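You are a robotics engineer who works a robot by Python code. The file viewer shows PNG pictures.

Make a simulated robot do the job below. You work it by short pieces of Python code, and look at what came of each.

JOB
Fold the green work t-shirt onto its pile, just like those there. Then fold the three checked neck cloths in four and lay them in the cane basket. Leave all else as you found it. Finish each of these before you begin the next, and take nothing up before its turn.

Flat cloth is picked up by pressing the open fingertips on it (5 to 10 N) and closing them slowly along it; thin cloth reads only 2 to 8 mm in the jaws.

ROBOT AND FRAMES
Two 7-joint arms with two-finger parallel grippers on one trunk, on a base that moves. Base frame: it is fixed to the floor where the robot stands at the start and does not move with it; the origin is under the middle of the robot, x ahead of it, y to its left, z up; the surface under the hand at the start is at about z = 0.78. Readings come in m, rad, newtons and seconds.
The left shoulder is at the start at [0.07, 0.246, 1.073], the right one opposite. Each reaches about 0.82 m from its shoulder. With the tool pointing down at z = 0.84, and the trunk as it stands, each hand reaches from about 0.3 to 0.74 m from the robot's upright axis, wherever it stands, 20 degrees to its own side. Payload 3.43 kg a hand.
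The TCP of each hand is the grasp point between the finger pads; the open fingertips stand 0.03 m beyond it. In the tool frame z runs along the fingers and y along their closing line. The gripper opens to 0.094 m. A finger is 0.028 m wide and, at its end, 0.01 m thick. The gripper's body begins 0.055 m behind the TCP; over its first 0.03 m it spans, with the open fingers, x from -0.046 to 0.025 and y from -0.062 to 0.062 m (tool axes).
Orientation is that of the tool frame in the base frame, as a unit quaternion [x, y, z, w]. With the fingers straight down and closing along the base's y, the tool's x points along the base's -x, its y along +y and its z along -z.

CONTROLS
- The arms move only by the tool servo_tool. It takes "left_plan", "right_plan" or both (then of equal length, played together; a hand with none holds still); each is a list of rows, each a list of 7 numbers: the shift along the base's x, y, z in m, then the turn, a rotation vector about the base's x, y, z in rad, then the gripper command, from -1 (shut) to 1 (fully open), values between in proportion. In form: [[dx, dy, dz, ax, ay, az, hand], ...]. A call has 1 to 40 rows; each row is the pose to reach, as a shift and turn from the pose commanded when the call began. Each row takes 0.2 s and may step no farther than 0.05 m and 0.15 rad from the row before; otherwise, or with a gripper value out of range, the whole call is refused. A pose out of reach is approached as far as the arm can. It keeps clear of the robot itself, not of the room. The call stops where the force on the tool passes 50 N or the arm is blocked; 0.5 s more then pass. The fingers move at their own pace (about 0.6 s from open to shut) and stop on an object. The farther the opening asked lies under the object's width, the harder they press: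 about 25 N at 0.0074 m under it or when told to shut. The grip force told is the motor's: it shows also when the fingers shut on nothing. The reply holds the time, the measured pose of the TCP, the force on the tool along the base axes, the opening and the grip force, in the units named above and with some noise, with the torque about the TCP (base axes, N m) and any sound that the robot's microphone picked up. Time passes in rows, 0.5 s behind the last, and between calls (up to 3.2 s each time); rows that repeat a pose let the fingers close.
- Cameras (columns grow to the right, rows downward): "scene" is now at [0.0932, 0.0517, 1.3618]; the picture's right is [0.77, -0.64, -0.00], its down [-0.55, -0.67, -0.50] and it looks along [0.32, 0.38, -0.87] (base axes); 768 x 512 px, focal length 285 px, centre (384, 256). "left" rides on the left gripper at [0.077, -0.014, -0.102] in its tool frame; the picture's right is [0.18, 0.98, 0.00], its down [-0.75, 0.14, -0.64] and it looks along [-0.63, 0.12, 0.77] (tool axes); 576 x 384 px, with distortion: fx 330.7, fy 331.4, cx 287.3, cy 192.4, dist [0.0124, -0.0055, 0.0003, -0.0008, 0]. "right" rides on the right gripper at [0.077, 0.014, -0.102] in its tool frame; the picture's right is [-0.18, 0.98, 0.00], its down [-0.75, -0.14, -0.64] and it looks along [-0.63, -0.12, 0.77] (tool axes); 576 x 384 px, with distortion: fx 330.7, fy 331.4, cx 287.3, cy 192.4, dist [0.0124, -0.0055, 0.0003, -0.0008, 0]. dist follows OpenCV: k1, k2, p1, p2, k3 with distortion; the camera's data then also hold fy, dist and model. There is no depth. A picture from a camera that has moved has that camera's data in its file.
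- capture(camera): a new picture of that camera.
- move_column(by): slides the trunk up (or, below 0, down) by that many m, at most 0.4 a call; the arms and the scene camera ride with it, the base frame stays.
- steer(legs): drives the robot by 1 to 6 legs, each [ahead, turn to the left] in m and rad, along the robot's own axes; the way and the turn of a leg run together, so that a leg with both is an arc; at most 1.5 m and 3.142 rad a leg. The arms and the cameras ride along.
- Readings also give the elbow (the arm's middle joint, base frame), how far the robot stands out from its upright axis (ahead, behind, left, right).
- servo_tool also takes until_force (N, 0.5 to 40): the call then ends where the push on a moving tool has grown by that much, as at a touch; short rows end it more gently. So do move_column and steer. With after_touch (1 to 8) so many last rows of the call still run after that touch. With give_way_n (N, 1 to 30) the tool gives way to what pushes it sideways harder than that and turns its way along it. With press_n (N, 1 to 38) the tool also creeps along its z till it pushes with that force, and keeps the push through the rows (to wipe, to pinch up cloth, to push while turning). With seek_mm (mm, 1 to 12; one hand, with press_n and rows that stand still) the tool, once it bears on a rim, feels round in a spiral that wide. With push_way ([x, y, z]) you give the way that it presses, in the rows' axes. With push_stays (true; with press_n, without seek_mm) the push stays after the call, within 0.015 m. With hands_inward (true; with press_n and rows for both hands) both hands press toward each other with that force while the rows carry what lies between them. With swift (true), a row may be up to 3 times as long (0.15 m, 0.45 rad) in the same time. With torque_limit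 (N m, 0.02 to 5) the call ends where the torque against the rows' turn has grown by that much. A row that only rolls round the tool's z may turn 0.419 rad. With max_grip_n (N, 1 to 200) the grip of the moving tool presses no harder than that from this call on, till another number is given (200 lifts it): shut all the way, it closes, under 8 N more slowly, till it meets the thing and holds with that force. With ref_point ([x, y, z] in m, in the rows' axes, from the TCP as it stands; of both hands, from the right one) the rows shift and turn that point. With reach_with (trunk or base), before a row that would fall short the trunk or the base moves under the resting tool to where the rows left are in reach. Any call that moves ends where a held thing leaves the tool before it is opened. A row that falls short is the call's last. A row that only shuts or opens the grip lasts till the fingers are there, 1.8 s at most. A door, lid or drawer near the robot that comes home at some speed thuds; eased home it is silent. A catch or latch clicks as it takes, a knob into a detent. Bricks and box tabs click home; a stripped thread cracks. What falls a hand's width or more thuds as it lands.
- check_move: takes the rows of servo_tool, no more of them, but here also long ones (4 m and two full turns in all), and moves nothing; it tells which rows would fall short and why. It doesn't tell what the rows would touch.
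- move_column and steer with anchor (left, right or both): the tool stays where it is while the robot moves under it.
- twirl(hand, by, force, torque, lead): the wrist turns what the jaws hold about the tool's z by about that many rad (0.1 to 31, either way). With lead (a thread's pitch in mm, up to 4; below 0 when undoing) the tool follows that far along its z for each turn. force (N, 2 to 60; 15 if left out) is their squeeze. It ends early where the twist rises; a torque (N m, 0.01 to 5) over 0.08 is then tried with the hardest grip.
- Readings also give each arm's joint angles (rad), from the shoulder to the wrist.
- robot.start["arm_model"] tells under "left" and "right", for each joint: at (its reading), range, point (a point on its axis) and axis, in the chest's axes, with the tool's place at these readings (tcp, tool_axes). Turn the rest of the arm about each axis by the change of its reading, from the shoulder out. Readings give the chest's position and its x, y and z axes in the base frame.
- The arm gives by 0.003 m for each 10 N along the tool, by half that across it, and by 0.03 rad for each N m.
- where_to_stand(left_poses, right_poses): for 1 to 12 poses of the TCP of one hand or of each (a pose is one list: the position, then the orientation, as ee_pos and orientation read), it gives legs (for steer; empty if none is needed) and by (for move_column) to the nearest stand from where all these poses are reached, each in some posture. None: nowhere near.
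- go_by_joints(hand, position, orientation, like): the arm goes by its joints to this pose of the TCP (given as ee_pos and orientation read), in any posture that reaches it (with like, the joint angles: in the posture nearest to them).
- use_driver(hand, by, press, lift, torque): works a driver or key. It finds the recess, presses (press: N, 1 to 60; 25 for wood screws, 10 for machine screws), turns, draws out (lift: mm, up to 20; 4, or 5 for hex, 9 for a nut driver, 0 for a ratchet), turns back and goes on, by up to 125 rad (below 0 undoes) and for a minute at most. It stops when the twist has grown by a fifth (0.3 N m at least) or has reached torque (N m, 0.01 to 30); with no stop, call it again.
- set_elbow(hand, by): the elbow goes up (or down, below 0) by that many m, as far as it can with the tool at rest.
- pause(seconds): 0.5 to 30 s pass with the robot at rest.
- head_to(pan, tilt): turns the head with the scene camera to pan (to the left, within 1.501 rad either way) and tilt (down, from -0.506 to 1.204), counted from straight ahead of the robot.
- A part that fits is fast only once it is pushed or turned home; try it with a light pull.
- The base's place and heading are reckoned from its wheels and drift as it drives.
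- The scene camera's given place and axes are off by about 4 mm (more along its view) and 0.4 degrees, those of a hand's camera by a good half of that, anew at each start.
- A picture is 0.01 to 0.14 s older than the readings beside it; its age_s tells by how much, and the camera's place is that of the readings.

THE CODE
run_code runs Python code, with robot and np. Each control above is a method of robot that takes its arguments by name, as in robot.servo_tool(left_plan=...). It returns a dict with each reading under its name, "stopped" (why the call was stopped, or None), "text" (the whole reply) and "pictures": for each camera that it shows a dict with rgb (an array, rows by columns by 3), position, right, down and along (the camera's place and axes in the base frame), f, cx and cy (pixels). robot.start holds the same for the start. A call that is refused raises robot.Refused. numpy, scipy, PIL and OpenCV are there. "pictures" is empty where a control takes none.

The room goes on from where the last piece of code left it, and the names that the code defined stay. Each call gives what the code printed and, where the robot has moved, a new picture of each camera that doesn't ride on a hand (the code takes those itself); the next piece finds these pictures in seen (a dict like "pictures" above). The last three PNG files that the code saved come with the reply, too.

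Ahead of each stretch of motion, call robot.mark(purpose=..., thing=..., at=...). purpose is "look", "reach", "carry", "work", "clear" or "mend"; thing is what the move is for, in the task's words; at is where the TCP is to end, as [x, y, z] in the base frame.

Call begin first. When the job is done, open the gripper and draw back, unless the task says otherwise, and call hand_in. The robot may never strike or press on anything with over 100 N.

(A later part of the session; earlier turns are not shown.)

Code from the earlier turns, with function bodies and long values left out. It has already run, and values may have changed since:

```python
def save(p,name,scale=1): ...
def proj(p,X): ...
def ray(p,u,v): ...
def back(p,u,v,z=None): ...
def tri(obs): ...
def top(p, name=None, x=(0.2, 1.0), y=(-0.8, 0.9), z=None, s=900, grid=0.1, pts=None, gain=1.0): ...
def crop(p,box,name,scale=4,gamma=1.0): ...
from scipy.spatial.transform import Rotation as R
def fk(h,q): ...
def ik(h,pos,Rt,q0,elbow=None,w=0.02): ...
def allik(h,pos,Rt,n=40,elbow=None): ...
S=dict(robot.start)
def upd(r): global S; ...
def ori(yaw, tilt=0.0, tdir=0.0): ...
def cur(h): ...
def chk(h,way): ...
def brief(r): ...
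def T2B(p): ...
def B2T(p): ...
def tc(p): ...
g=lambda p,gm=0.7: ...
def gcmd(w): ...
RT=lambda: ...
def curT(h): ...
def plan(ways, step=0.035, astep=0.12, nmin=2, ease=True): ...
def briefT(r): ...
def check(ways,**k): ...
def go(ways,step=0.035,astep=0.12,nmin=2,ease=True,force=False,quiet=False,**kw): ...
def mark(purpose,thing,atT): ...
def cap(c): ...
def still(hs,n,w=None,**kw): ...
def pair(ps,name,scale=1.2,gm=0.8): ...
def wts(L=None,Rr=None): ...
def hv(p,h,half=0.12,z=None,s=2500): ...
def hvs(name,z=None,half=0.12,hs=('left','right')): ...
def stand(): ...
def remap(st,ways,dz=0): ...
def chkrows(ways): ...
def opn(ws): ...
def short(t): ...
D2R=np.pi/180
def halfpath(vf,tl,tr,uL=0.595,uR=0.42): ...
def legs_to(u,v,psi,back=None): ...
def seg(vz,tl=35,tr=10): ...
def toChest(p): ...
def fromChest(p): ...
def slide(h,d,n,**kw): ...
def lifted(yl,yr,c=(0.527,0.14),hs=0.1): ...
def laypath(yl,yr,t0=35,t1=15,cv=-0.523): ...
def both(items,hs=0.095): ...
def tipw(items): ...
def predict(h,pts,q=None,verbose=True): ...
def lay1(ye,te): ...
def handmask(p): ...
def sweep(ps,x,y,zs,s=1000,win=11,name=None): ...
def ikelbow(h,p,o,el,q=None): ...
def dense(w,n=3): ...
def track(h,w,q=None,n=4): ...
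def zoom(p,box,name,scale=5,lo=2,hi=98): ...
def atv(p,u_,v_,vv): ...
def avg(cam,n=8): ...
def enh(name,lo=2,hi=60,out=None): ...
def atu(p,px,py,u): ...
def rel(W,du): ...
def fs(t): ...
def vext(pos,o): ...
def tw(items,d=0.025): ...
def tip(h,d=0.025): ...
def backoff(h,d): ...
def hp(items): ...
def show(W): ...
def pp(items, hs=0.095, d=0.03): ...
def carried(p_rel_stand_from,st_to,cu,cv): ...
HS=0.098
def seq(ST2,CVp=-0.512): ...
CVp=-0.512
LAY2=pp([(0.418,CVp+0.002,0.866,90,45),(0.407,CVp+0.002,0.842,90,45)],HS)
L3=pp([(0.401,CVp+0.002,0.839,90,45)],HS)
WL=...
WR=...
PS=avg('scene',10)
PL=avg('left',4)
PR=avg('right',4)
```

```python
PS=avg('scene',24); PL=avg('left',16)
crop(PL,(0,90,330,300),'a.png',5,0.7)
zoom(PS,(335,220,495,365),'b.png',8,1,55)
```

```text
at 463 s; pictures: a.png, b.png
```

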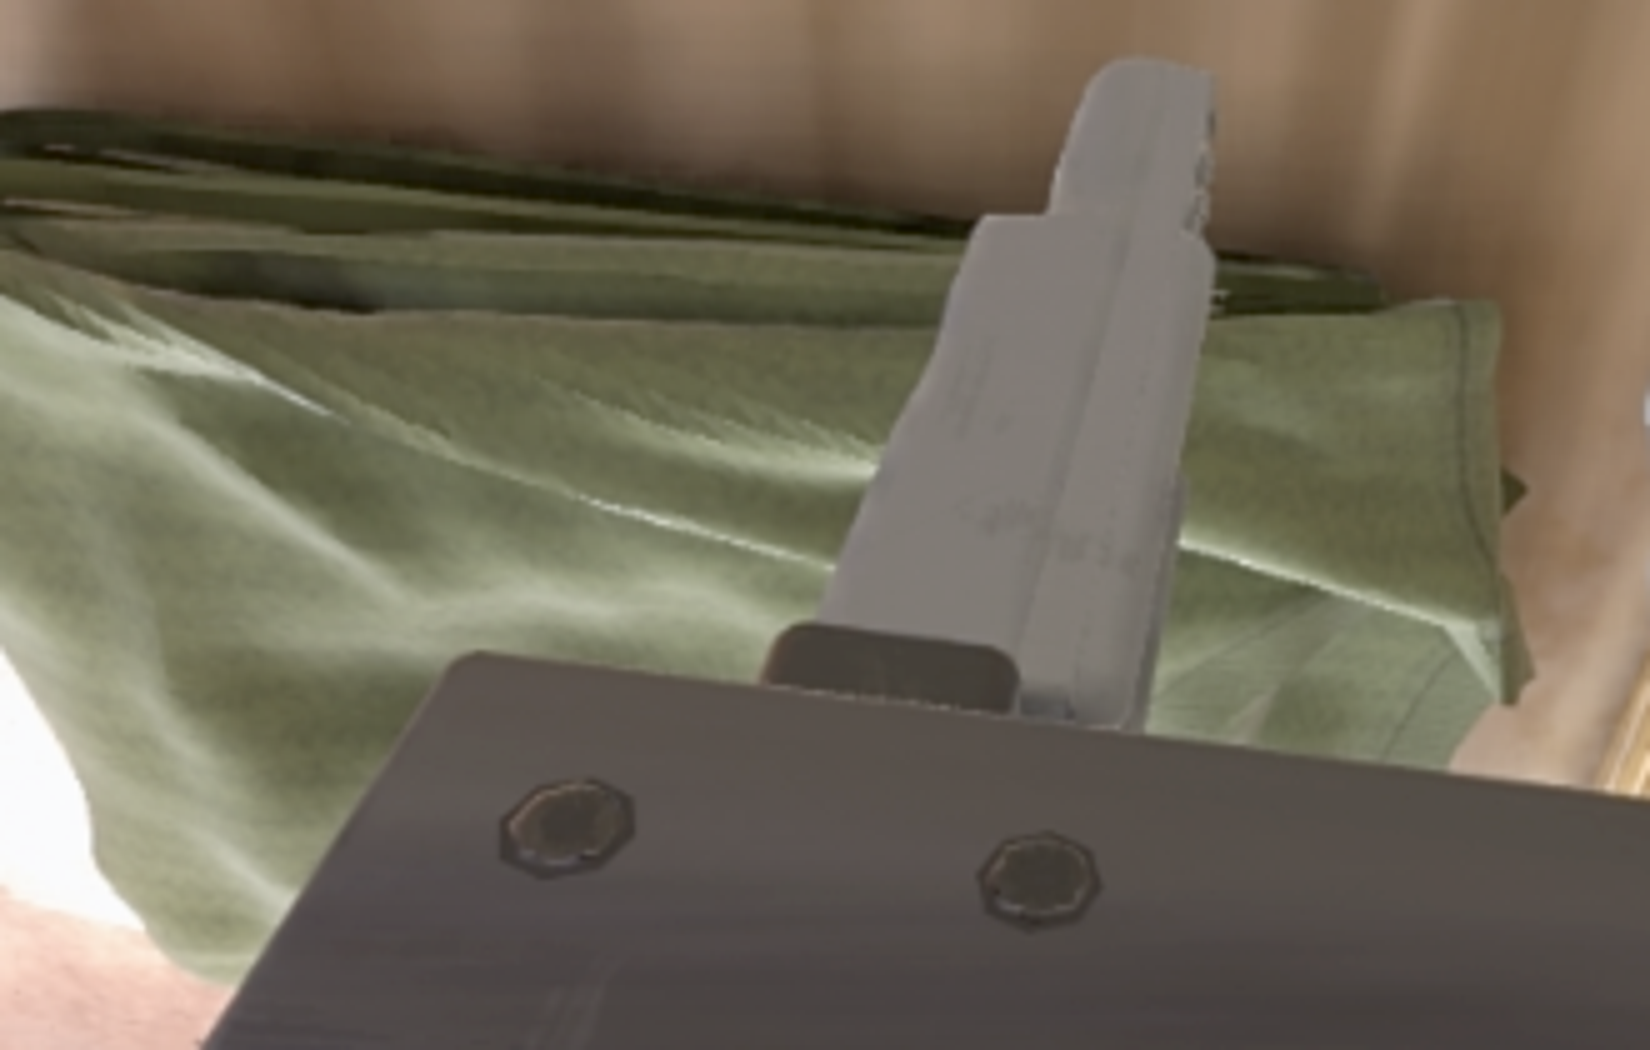

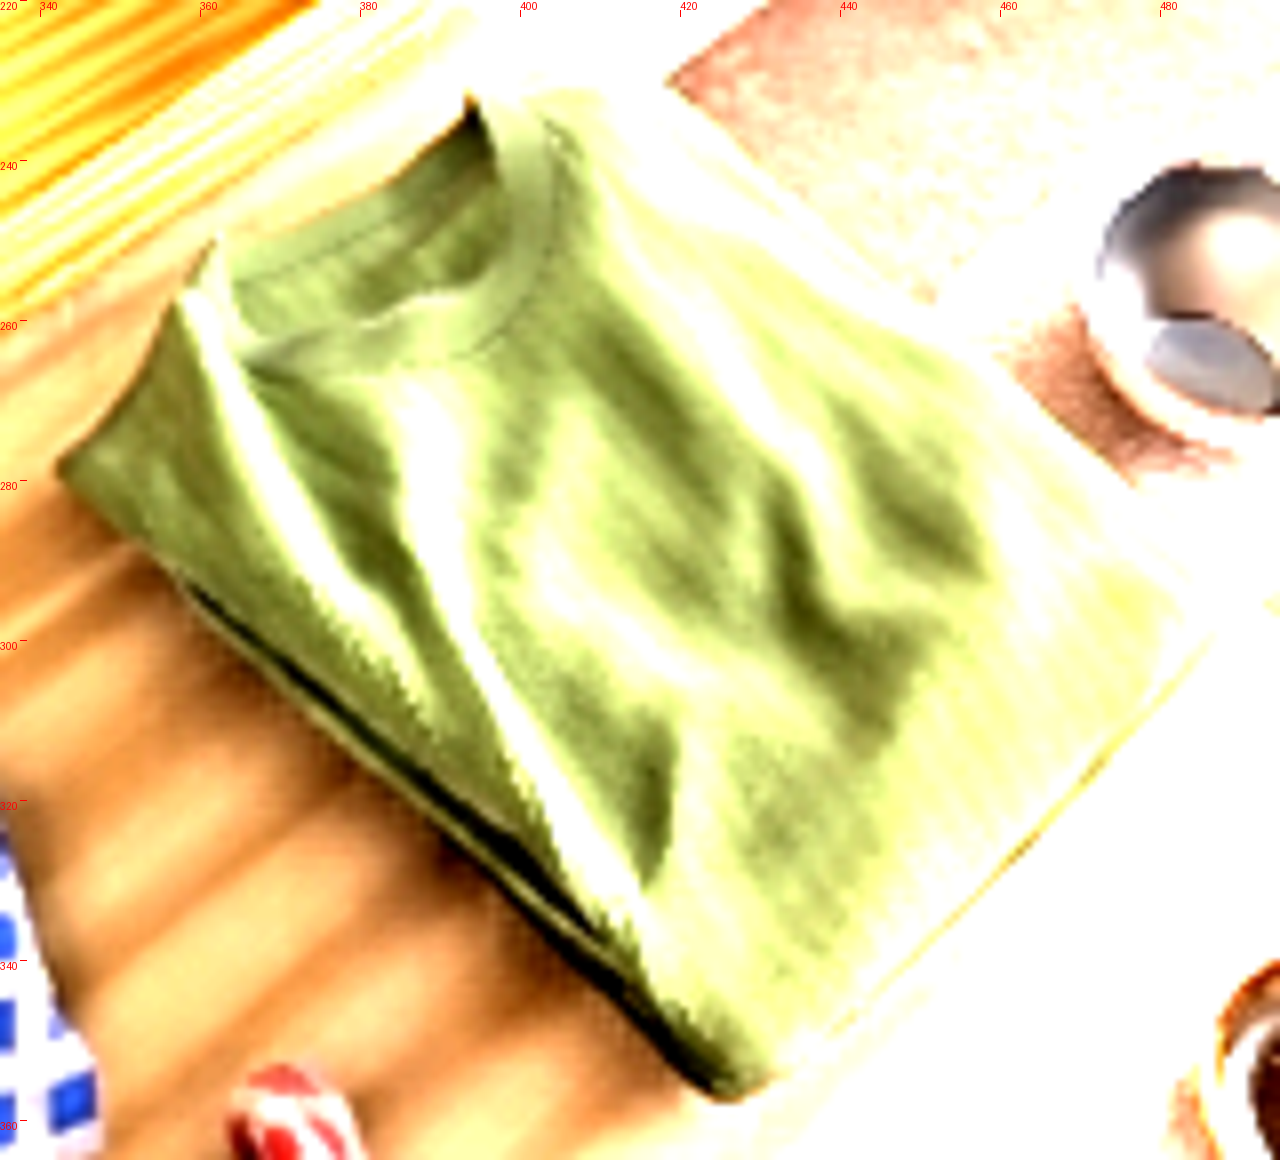

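```python
def Lp(x,y): return (PL,x/5,90+y/5)
print('shoulder',tri([Lp(1495,305),(PS,342,278.5)]))
print('ridge end',tri([Lp(1478,635),(PS,357,257.5)]))
print('tip',tri([Lp(1508,700),(PS,362,250)]))
def curve_match(pa,A,pb,B):
    # for each point of A (in pa) find the point on polyline B (in pb) with the least ray gap
    B=np.array(B,float); Bd=np.concatenate([np.linspace(B[i],B[i+1],25) for i in range(len(B)-1)])
    for a in A:
        best=min((tri([(pa,a[0],a[1]),(pb,b[0],b[1])]) for b in Bd),key=lambda t:t[1][0])
        print(a,np.round(best[0],3),round(best[1][0],4))
print('ridge 1'); curve_match(PS,[(360,265),(364,275),(369,285),(376,296)],PL,[(1478/5,90+635/5),(1182/5,90+543/5),(875/5,90+467/5),(700/5,90+440/5),(560/5,90+390/5)])
print('ridge 2'); curve_match(PS,[(386,290),(392,302),(398,315),(404,327)],PL,[(1000/5,90+610/5),(835/5,90+570/5),(590/5,90+500/5),(330/5,90+413/5),(150/5,90+330/5),(0,90+280/5)])
```

```text
shoulder (array([ 0.706, -0.363,  0.821]), [0.0018294110443635716, 0.001829411044363519])
ridge end (array([ 0.713, -0.429,  0.859]), [0.0014712478573518793, 0.001471247857351733])
tip (array([ 0.728, -0.461,  0.851]), [0.0006215466332994287, 0.0006215466332994679])
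ridge 1
(360, 265) [ 0.683 -0.416  0.863] 0.0005
(364, 275) [ 0.646 -0.402  0.867] 0.0003
(369, 285) [ 0.61  -0.39   0.871] 0.0002
(376, 296) [ 0.571 -0.381  0.873] 0.0001
ridge 2
(386, 290) [ 0.569 -0.414  0.869] 0.0001
(392, 302) [ 0.531 -0.402  0.869] 0.0001
(398, 315) [ 0.494 -0.388  0.869] 0.0003
(404, 327) [ 0.463 -0.38   0.861] 0.0002
at 463 s; pictures: none, as the robot has not moved
```

```python
for tl in (62,55,48):
    oP=ori(-90*D2R,tl*D2R,-90*D2R)
    W=tw([((0.62,-0.38,0.93),ori(-90*D2R,tl*0.7*D2R,-80*D2R),0.085),((0.60,-0.425,0.885),oP,0.085),((0.60,-0.428,0.838),oP,0.085)],0.03)
    print(tl,fs(check({'left':W})))
    M=oP.as_matrix(); p=np.array(W[-1][0]); print('  camera z',(p+M@np.array([0.077,-0.014,-0.102]))[2],'body',(p+M@np.array([-0.046,0,-0.055]))[2], np.round(M[:,0],2))
for tl in (62,55):
    oP=ori(90*D2R,tl*D2R,-90*D2R); M=oP.as_matrix(); print(np.round(M[:,0],2))
```

```text
62 OK
  camera z 0.8319832816376002 body 0.9185206721083113 [-0.    0.47 -0.88]
55 OK
  camera z 0.8506373821880857 body 0.9244349911271325 [-0.    0.57 -0.82]
48 OK
  camera z 0.8691030884776099 body 0.929060763512463 [-0.    0.67 -0.74]
[-0.   -0.47  0.88]
[-0.   -0.57  0.82]
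at 463 s; pictures: scene
```

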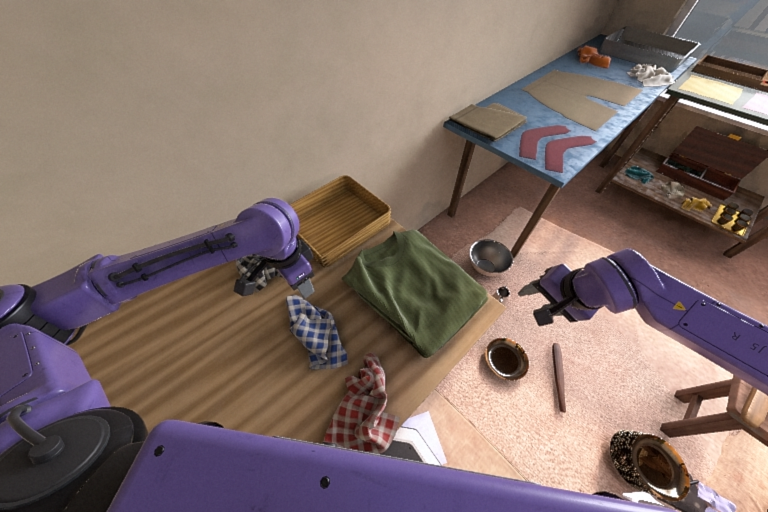

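```python
oPalm=ori(-90*D2R,78*D2R,-8*D2R)*R.identity()
oPalm=R.from_euler('z',-10*D2R)*ori(-90*D2R,78*D2R,0)
M=oPalm.as_matrix(); print(np.round(M,2))
def palm(u,v,z,o=oPalm):
    M=o.as_matrix(); s=-np.sign(M[2,1])
    return tuple(np.array([u,v,z])-M@np.array([0,s*0.057,0.03]))
W=[((0.45,-0.50,1.02),R.from_euler('z',-10*D2R)*ori(-90*D2R,55*D2R,0),0.08),(palm(0.705,-0.424,0.895),oPalm,0.094)]
W2=[(palm(0.705,-0.424,0.835),oPalm,None),(palm(0.62,-0.41,0.89),oPalm,None),(palm(0.585,-0.41,0.835),oPalm,None)]
print(chkrows({'right':W+W2}))
track('right',[curT('right')]+[(np.array(a),b) for a,b,c in W+W2])
```

```text
[[ 0.17  0.2   0.96]
 [ 0.98 -0.04 -0.17]
 [-0.    0.98 -0.21]]
every row is in reach
[ 0.45 -0.5   1.02] [ 0.91  1.03  1.84  2.24  0.32  0.82 -1.05] 0.0 el [-0.03 -0.54  1.16]
[ 0.69 -0.42  0.96] [ 0.58  0.08  2.05  1.35 -0.49  0.42 -0.71] 0.0 el [ 0.17 -0.41  1.02]
[ 0.69 -0.42  0.9 ] [ 0.44 -0.04  2.21  1.15 -0.67  0.19 -0.65] 0.0 el [ 0.18 -0.37  1.  ]
[ 0.6  -0.41  0.95] [ 0.39  0.32  2.07  1.71 -0.54  0.5  -0.76] 0.0 el [ 0.09 -0.42  1.  ]
[ 0.57 -0.41  0.9 ] [ 0.19  0.32  2.18  1.67 -0.68  0.31 -0.68] 0.0 el [ 0.05 -0.38  0.98]
at 463 s; pictures: scene
```

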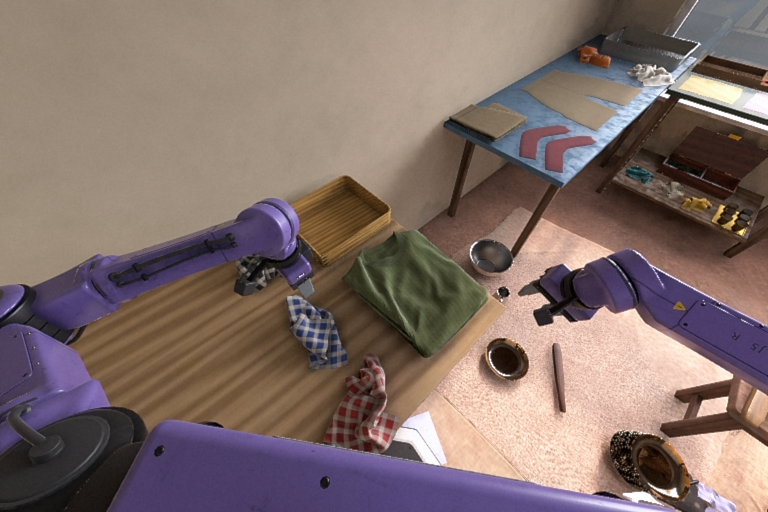

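```python
PLb=PL; PSb2=PS
mark('reach','green t-shirt',W[-1][0])
r=go({'right':W})
PRa=avg('right',6)
mark('work','green t-shirt',palm(0.705,-0.424,0.83))
r=go({'right':[(palm(0.705,-0.424,0.85),oPalm,None)]},step=0.025,quiet=True)
r=go({'right':[(palm(0.705,-0.424,0.82),oPalm,None)]},step=0.006,ease=False,until_force=6)
p,o=curT('right'); print('palm z',(p+o.as_matrix()@np.array([0,-0.057,0.03])))
PS=avg('scene',6); PL=avg('left',6); PR=avg('right',4)
pair([PL,PR],'c.png',1.6,0.75)
crop(PS,(320,200,520,380),'b.png',5,0.75)
```

```text
t 466.3 stopped None
  left [0.6579, -0.239, 1.0196] yaw -90 z [0.08, -0.05, -1.0] F [-0.6, -0.9, -0.3] w 0.0448 gf 0.1 q [1.04, 1.18, 1.98, 2.22, -1.23, -1.96, 0.96] el [0.72, 0.1, 1.19]
  right [0.6879, -0.4206, 0.9566] yaw -100 z [0.96, -0.16, -0.21] F [0.3, 2.0, -0.7] w 0.0932 gf 0.2 q [0.62, 0.11, 2.0, 1.35, -0.51, 0.43, -0.64] el [0.17, -0.42, 1.02]
  base [0.209, -0.073] -0.889 chestz 1.2575 out [0.61, 0.27, 0.58, 0.32]
  > right joints allow a turn about the tool's z of: [1.396, -4.014]
t 469.5 stopped None
  left [0.657, -0.2385, 1.0201] yaw -90 z [0.08, -0.04, -1.0] F [-0.3, -0.9, -0.3] w 0.0448 gf 0.1 q [1.04, 1.18, 1.98, 2.22, -1.23, -1.96, 0.96] el [0.72, 0.1, 1.19]
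  right [0.6869, -0.4205, 0.8845] yaw -100 z [0.96, -0.17, -0.21] F [0.4, 1.2, 4.3] w 0.0921 gf 0.0 q [0.42, -0.07, 2.24, 1.09, -0.83, 0.14, -0.51] el [0.18, -0.36, 1.0]
  base [0.209, -0.073] -0.889 chestz 1.2576 out [0.61, 0.27, 0.57, 0.31]
  > right joints allow a turn about the tool's z of: [0.873, -4.014]
palm z [ 0.704 -0.424  0.823]
at 470 s; pictures: scene, c.png, b.png
```

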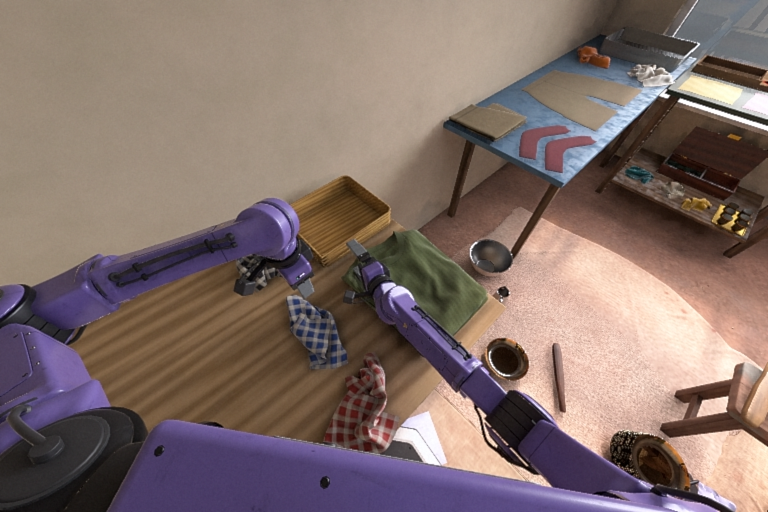

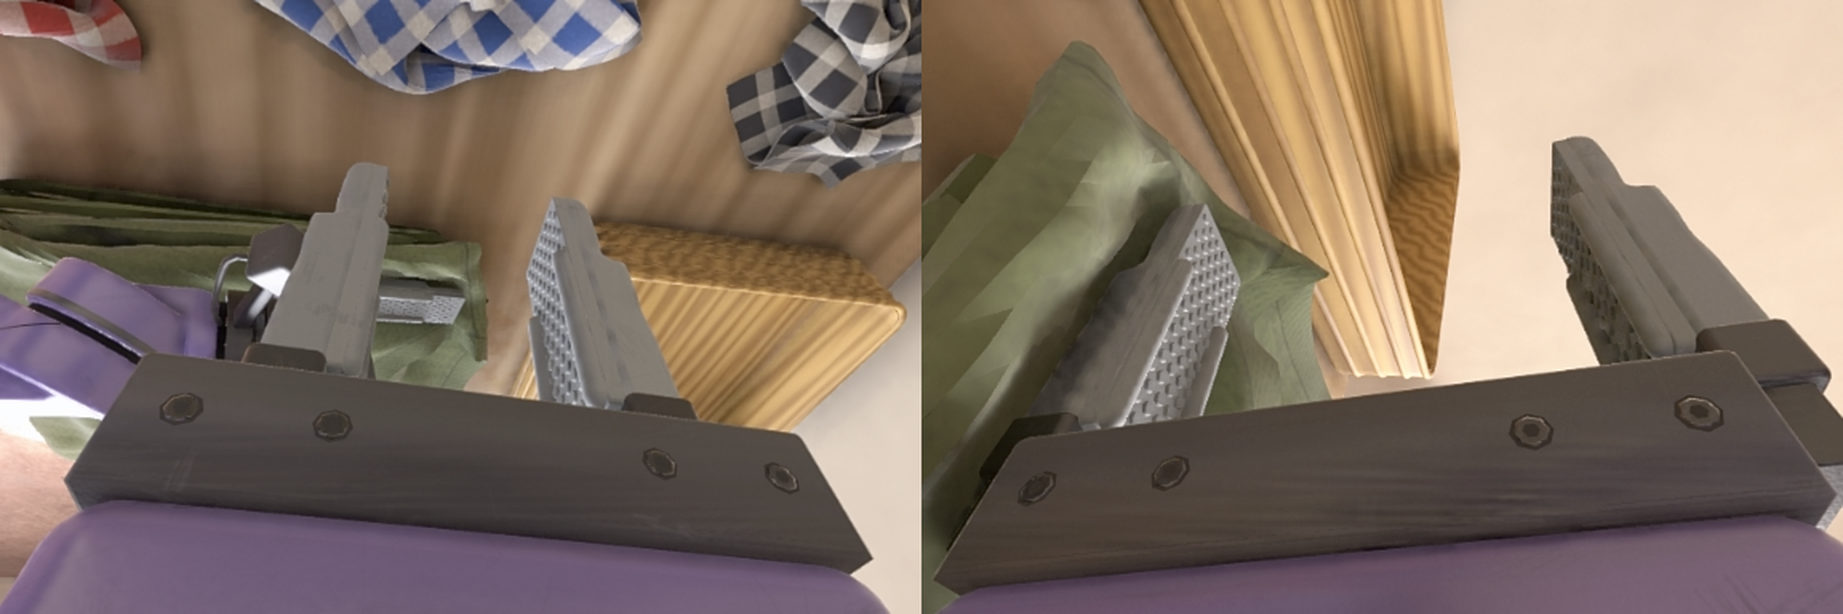

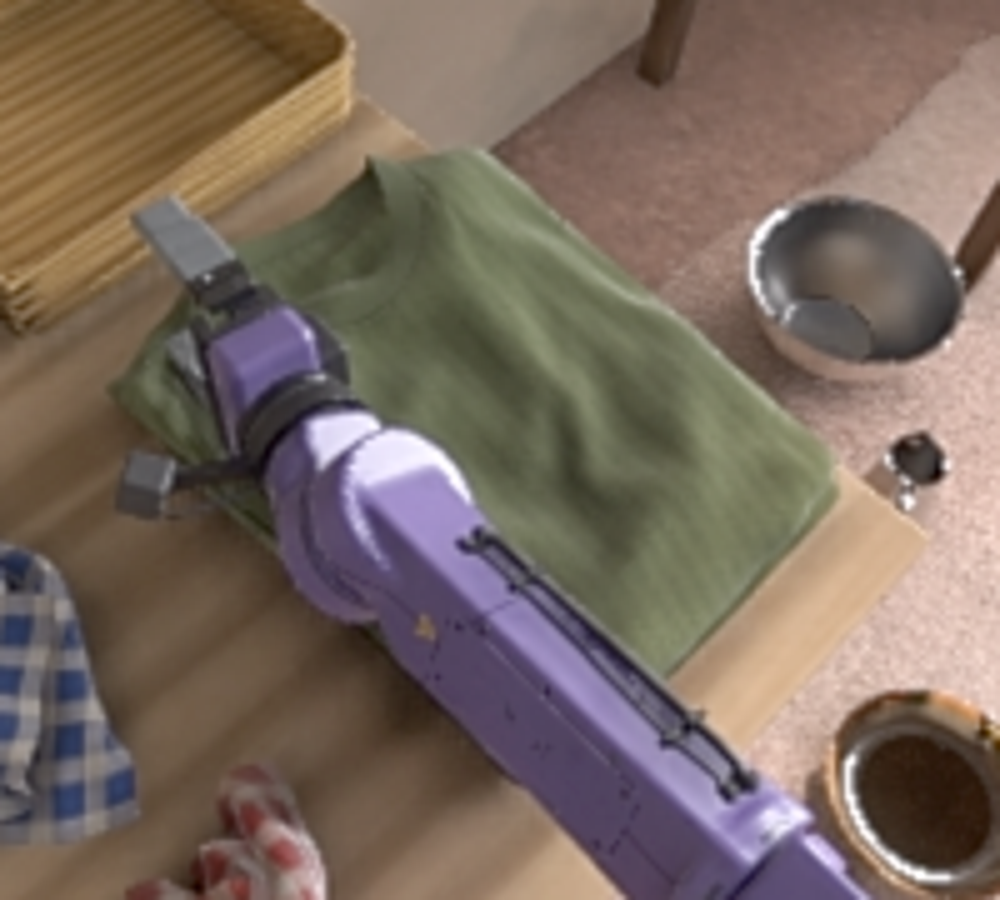

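```python
mark('work','green t-shirt',palm(0.585,-0.41,0.83))
r=go({'right':[(palm(0.69,-0.422,0.875),oPalm,None),(palm(0.60,-0.412,0.882),oPalm,None),(palm(0.58,-0.41,0.85),oPalm,None)]},step=0.03,quiet=True)
PLm=avg('left',6)
r=go({'right':[(palm(0.58,-0.41,0.822),oPalm,None)]},step=0.006,ease=False,until_force=6,quiet=True)
p,o=curT('right'); print('palm z',(p+o.as_matrix()@np.array([0,-0.057,0.03])),S['right_wrist_force'])
mark('clear','green t-shirt',(0.40,-0.60,1.02))
r=go({'right':[(palm(0.575,-0.415,0.90),oPalm,None),((0.40,-0.62,1.02),R.from_euler('z',-10*D2R)*ori(-90*D2R,65*D2R,0),0.094)]},quiet=True)
PS=avg('scene',20); PL=avg('left',12); PR=avg('right',8)
crop(PL,(0,90,330,300),'a.png',5,0.7)
crop(PS,(320,200,520,380),'b.png',6,0.75)
pair([PR],'c.png',2,0.75)
```

```text
t 473.9 stopped stopped in row 5 (right hand): the force on the tool changed by as much as was asked; the commanded pose now lies on the row's line, as far along as the tool got
  left [0.6576, -0.2391, 1.0196] yaw -90 z [0.08, -0.05, -1.0] F [0.6, -0.9, -0.3] w 0.0448 gf 0.0 q [1.04, 1.18, 1.98, 2.22, -1.23, -1.96, 0.96] el [0.72, 0.1, 1.19]
  right [0.5631, -0.4068, 0.8906] yaw -100 z [0.96, -0.16, -0.21] F [1.2, 1.0, 3.1] w 0.0932 gf 0.0 q [0.21, 0.36, 2.14, 1.66, -0.79, 0.31, -0.52] el [0.05, -0.39, 0.98]
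  base [0.209, -0.073] -0.889 chestz 1.2576 out [0.52, 0.27, 0.57, 0.4]
  > right joints allow a turn about the tool's z of: [5.236, -3.84]
  > stopped in row 5 (right hand): the force on the tool changed by as much as was asked; the commanded pose now lies on the row's line, as far along as the tool got
palm z [ 0.58  -0.409  0.829] [1.0, 1.2, 3.1]
at 477 s; pictures: scene, a.png, b.png, c.png
```

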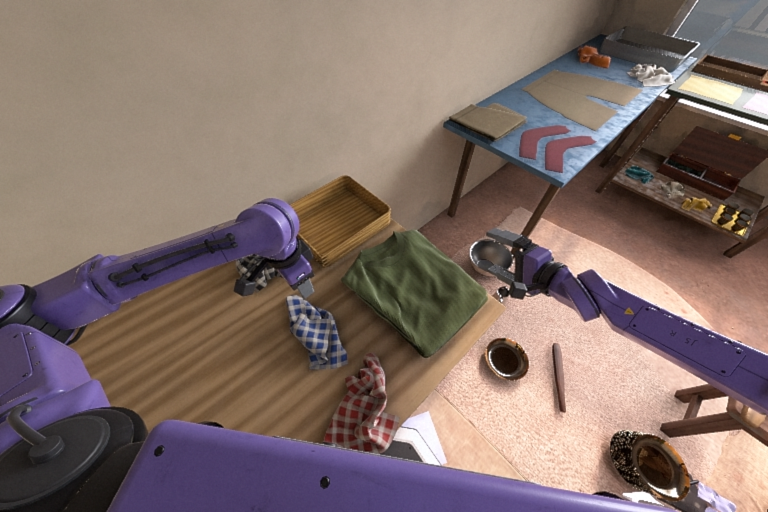

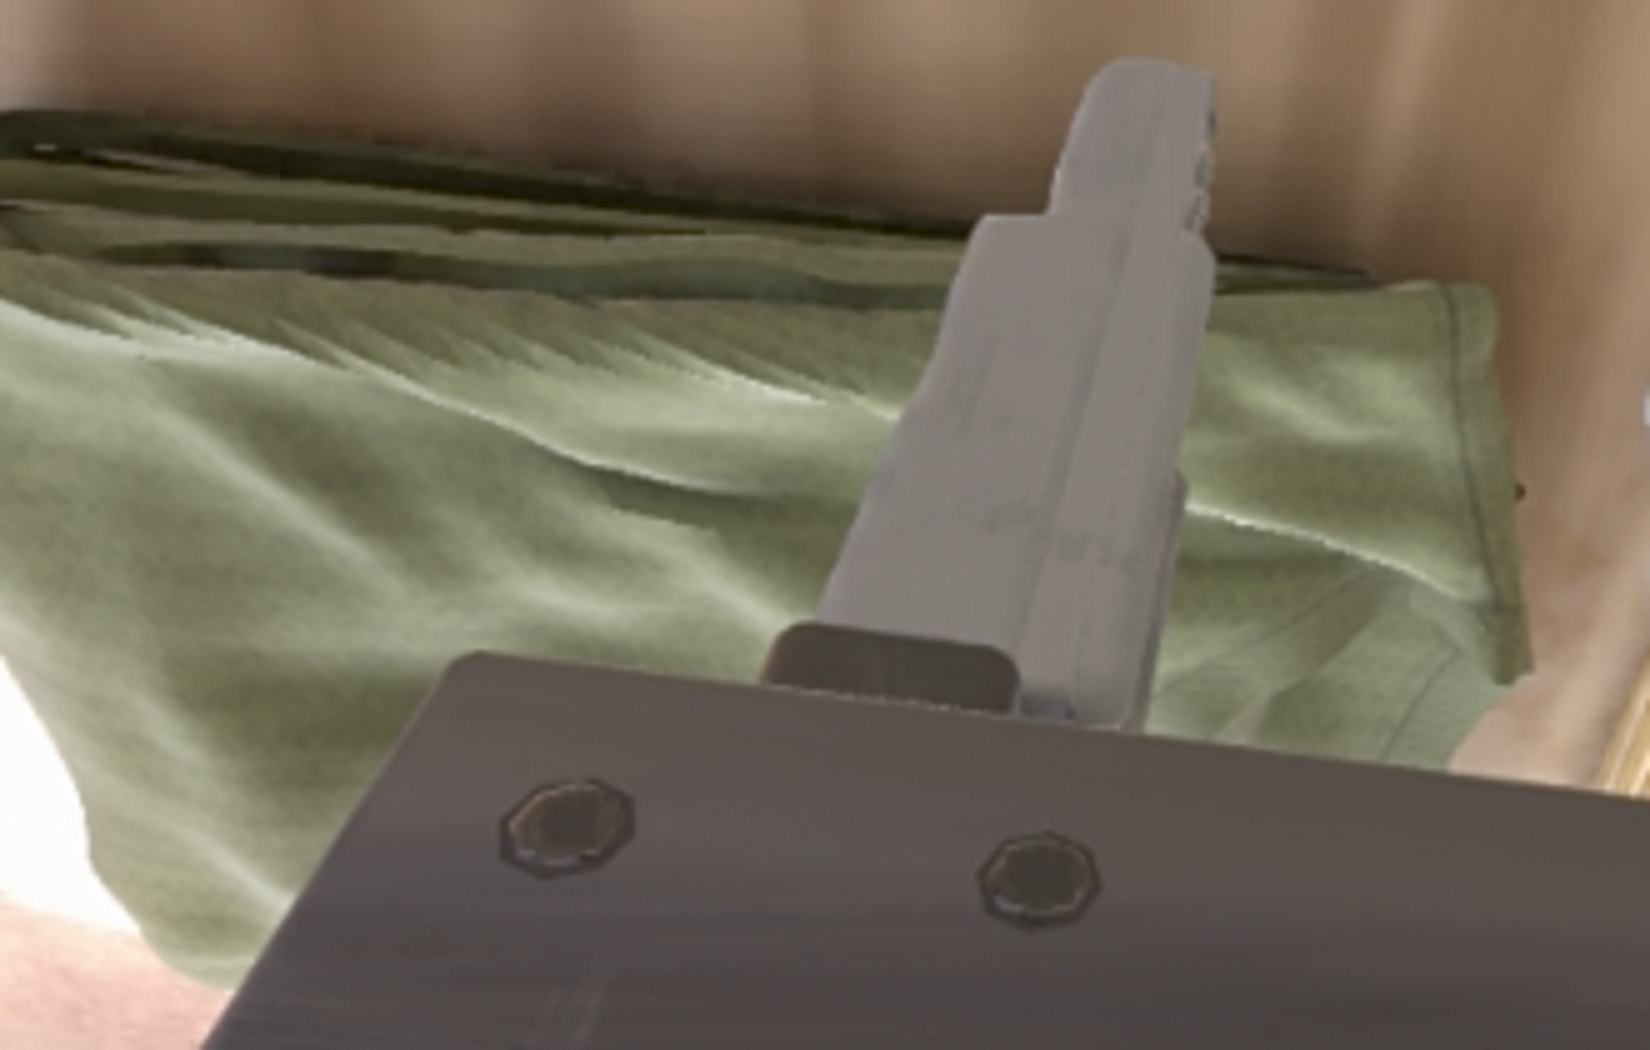

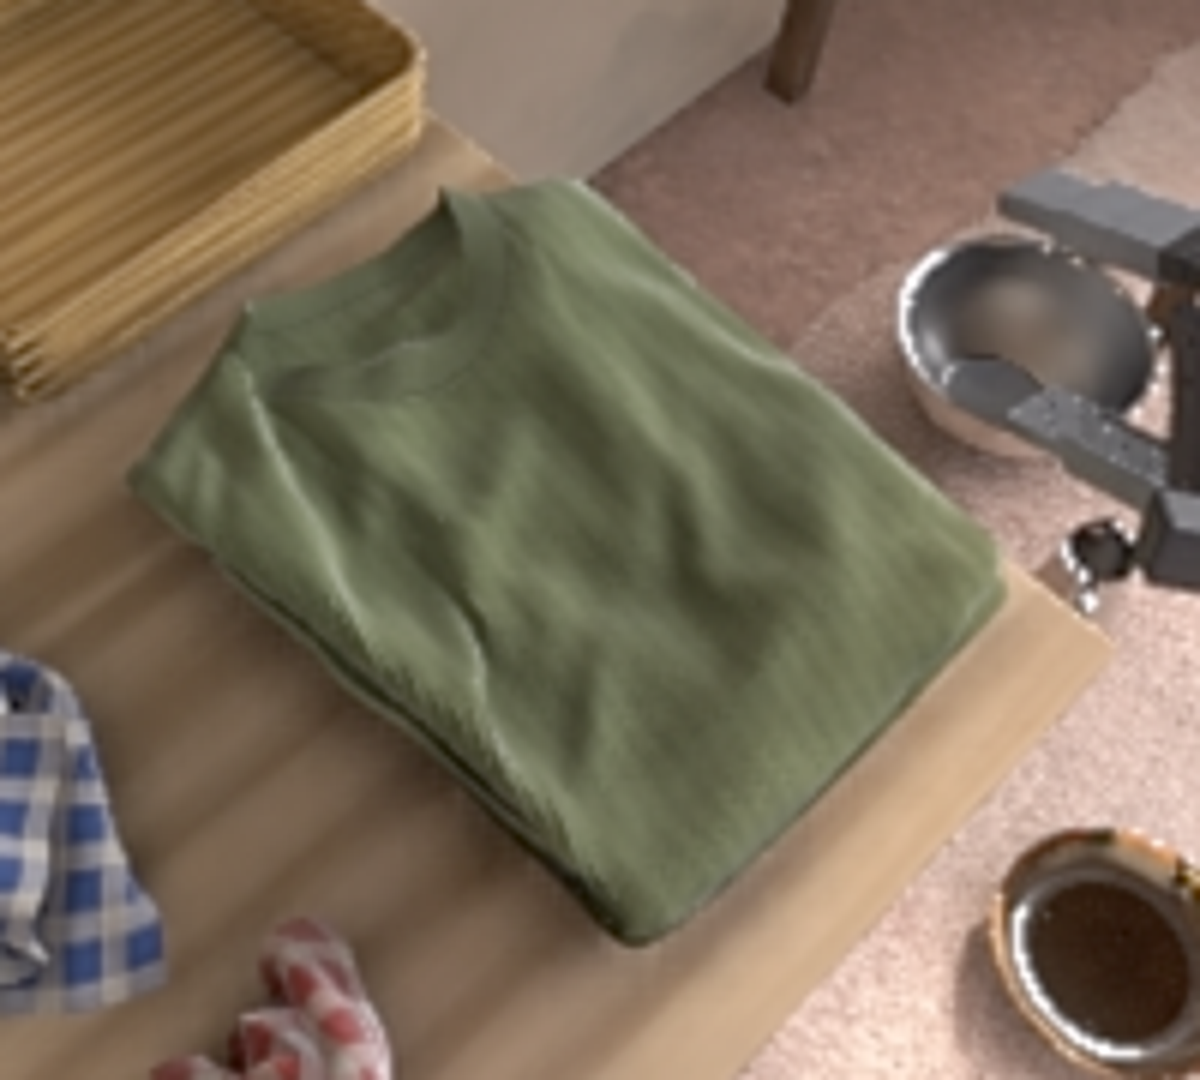

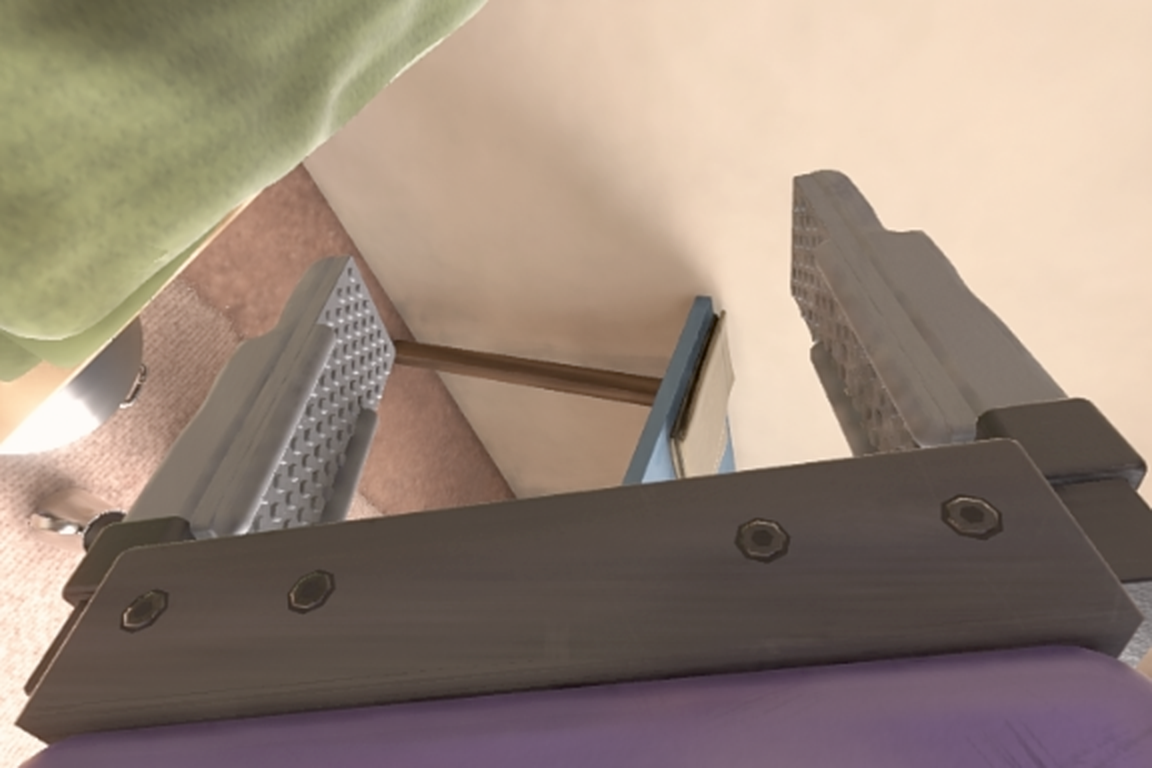

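```python
def Sp(x,y): return (320+x/6,200+y/6)
print('ridge 1'); curve_match(PS,[Sp(250,395),Sp(285,480),Sp(330,570),Sp(365,640)],PL,[(1478/5,90+600/5),(1330/5,90+550/5),(1188/5,90+505/5),(895/5,90+412/5),(780/5,90+393/5),(620/5,90+335/5)])
print('ridge 2'); curve_match(PS,[Sp(455,600),Sp(480,665),Sp(490,730),Sp(530,795)],PL,[(800/5,90+505/5),(590/5,90+462/5),(400/5,90+390/5),(250/5,90+345/5),(100/5,90+310/5),(0,90+280/5)])
zs=np.arange(0.81,0.89,0.002)
Zm,Qm=sweep([PS,PRa],(0.36,0.76),(-0.67,-0.35),zs,s=700,win=21,name='a.png')
pair([PRa],'b.png',1.6,0.75)
```

```text
ridge 1
(361.6666666666667, 265.8333333333333) [ 0.688 -0.426  0.842] 0.0001
(367.5, 280.0) [ 0.637 -0.406  0.847] 0.0001
(375.0, 295.0) [ 0.586 -0.39   0.848] 0.0002
(380.8333333333333, 306.6666666666667) [ 0.547 -0.376  0.854] 0.0002
ridge 2
(395.8333333333333, 300.0) [ 0.54  -0.426  0.836] 0.0
(400.0, 310.8333333333333) [ 0.507 -0.41   0.843] 0.0002
(401.6666666666667, 321.6666666666667) [ 0.48  -0.388  0.852] 0.0
(408.3333333333333, 332.5) [ 0.448 -0.381  0.852] 0.0
at 477 s; pictures: a.png, b.png
```

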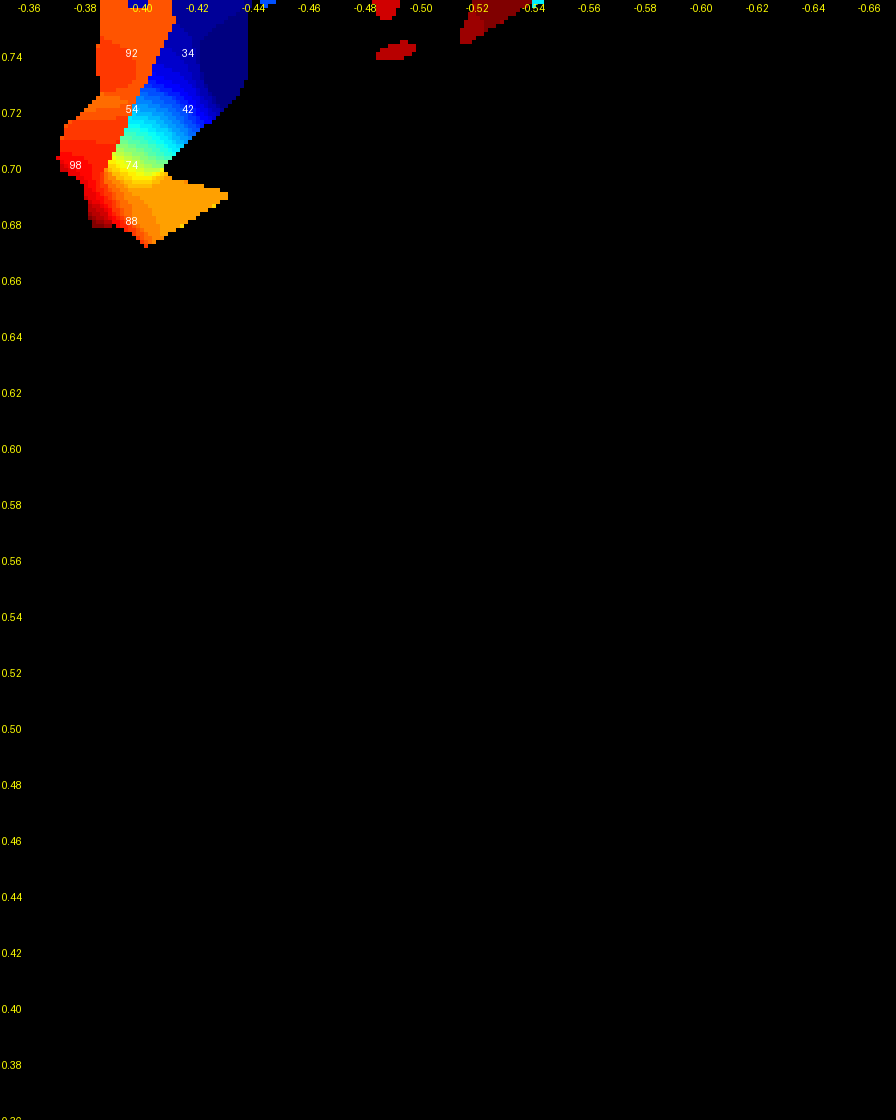

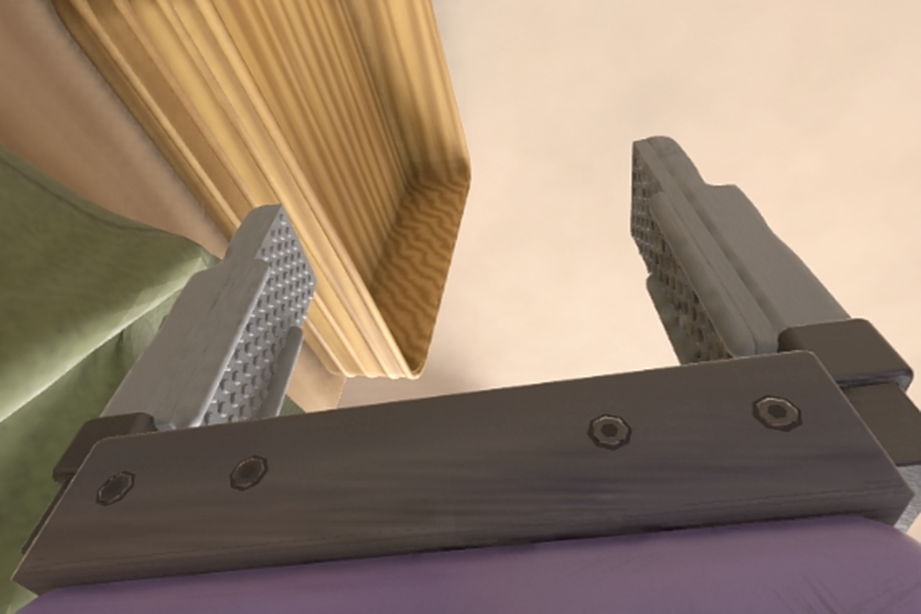

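```python
Zm,Qm=sweep([PS,PL],(0.36,0.76),(-0.67,-0.35),zs,s=700,win=25,name='a.png')
Zm,Qm=sweep([PS,PR],(0.36,0.76),(-0.67,-0.35),zs,s=700,win=25,name='b.png')
# right silhouette from scene and right camera
print('right edge'); curve_match(PS,[Sp(950,505),Sp(870,430),Sp(785,358),Sp(700,290),Sp(620,215)],PR,[(100/2,325/2),(180/2,240/2),(300/2,165/2),(400/2,75/2),(487/2,0)])
print('right ridge'); curve_match(PS,[Sp(780,362),Sp(730,342),Sp(680,300)],PR,[(310/2,145/2),(335/2,85/2),(390/2,15/2)])
```

```text
right edge
(478.33333333333337, 284.1666666666667) [ 0.421 -0.648  0.82 ] 0.0002
(465.0, 271.6666666666667) [ 0.472 -0.647  0.828] 0.0
(450.83333333333337, 259.6666666666667) [ 0.537 -0.666  0.805] 0.0002
(436.6666666666667, 248.33333333333334) [ 0.601 -0.673  0.795] 0.0002
(423.3333333333333, 235.83333333333334) [ 0.662 -0.67   0.808] 0.0
right ridge
(450.0, 260.3333333333333) [ 0.536 -0.661  0.807] 0.0005
(441.6666666666667, 257.0) [ 0.585 -0.692  0.745] 0.0001
(433.3333333333333, 250.0) [ 0.584 -0.627  0.844] 0.0001
at 477 s; pictures: a.png, b.png
```

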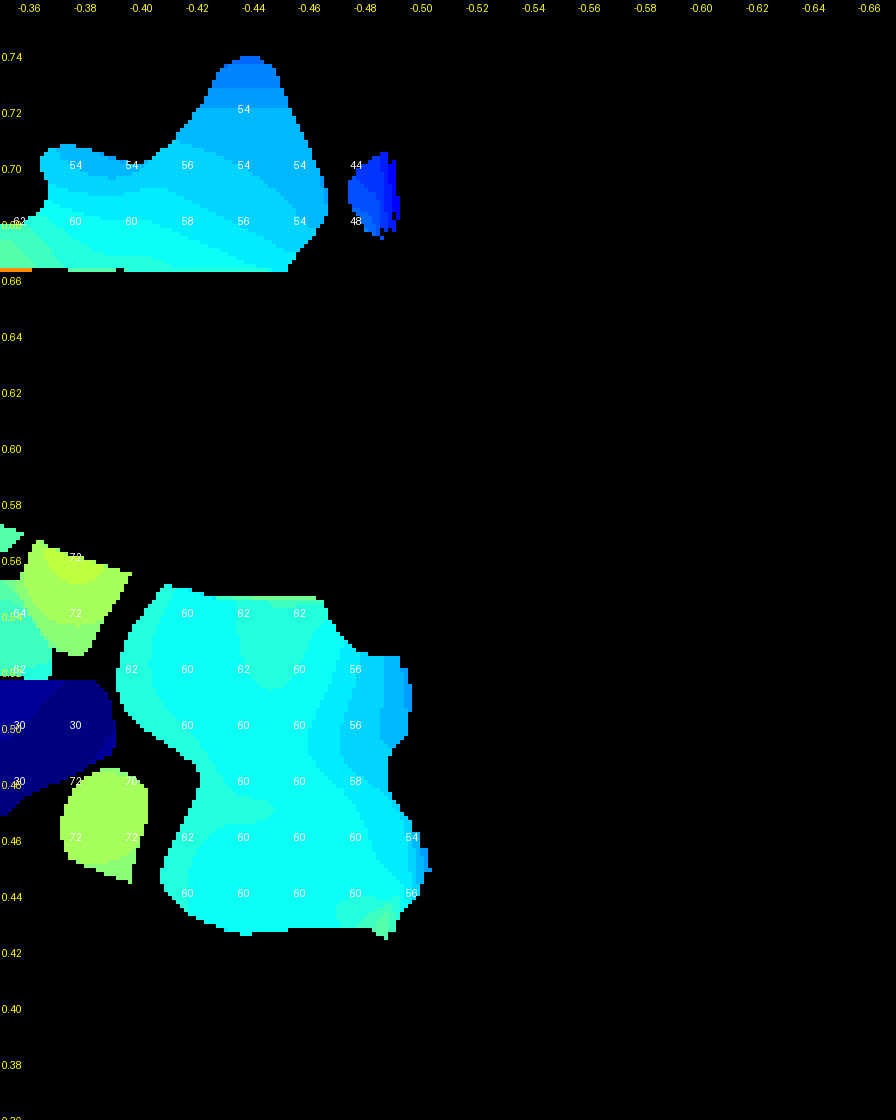

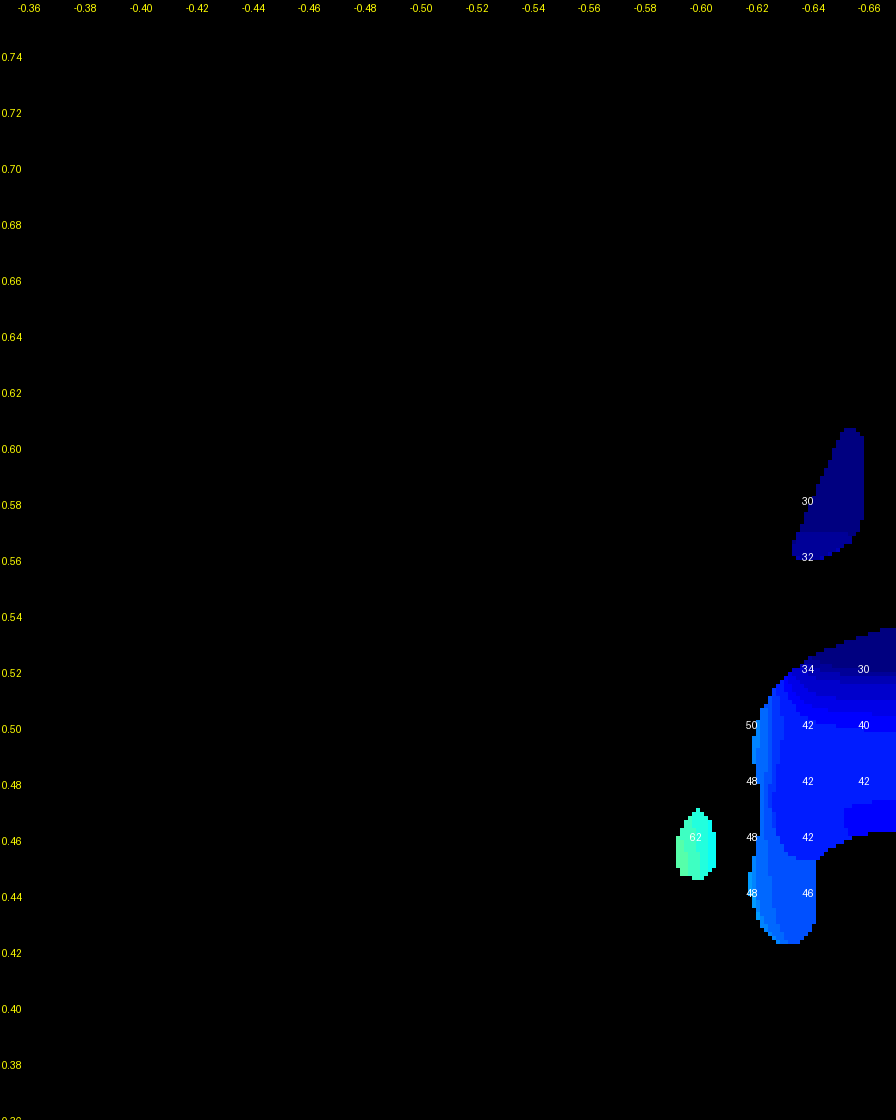

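```python
oP2=R.from_euler('z',-14*D2R)*ori(-90*D2R,80*D2R,0)
W=[(palm(0.62,-0.605,0.895,oP2),oP2,None),(palm(0.675,-0.612,0.875,oP2),oP2,None),(palm(0.678,-0.612,0.852,oP2),oP2,None)]
print(chkrows({'right':W+[(palm(0.678,-0.612,0.82,oP2),oP2,None)]}))
mark('work','green t-shirt',palm(0.678,-0.612,0.83,oP2))
r=go({'right':W},quiet=True)
PRa=avg('right',4)
r=go({'right':[(palm(0.678,-0.612,0.822,oP2),oP2,None)]},step=0.006,ease=False,until_force=5,quiet=True)
p,o=curT('right'); print('palm z',(p+o.as_matrix()@np.array([0,-0.057,0.03])),S['right_wrist_force'])
mark('clear','green t-shirt',(0.33,-0.55,1.02))
r=go({'right':[(palm(0.67,-0.61,0.90,oP2),oP2,None),((0.48,-0.58,1.02),R.from_euler('z',-20*D2R)*ori(-90*D2R,50*D2R,0),0.07),((0.30,-0.56,1.02),ori(-141*D2R,15*D2R,-51*D2R),0.045)]},quiet=True)
PS=avg('scene',20)
crop(PS,(320,200,520,380),'b.png',6,0.75)
top(PS,'a.png',x=(0.3,0.9),y=(-0.75,-0.25),z=0.83,s=1800,grid=0.05)
pair([PRa],'c.png',1.6,0.75)
```

```text
every row is in reach
t 482.2 stopped stopped in row 6 (right hand): the force on the tool changed by as much as was asked; the commanded pose now lies on the row's line, as far along as the tool got
  left [0.6575, -0.2388, 1.0197] yaw -90 z [0.08, -0.05, -1.0] F [0.1, -0.8, 0.2] w 0.0448 gf 0.1 q [1.04, 1.18, 1.98, 2.22, -1.23, -1.95, 0.96] el [0.72, 0.1, 1.19]
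  right [0.6598, -0.6069, 0.8901] yaw -104 z [0.96, -0.24, -0.18] F [-0.8, 1.8, 2.3] w 0.0932 gf 0.1 q [0.71, 0.07, 2.24, 0.74, -0.03, -0.21, -0.85] el [0.19, -0.44, 1.04]
  base [0.209, -0.073] -0.889 chestz 1.2581 out [0.74, 0.27, 0.57, 0.32]
  > right joints allow a turn about the tool's z of: [4.538, -2.618]
  > stopped in row 6 (right hand): the force on the tool changed by as much as was asked; the commanded pose now lies on the row's line, as far along as the tool got
palm z [ 0.679 -0.612  0.829] [-1.1, 1.6, 2.3]
at 486 s; pictures: scene, b.png, a.png, c.png
```

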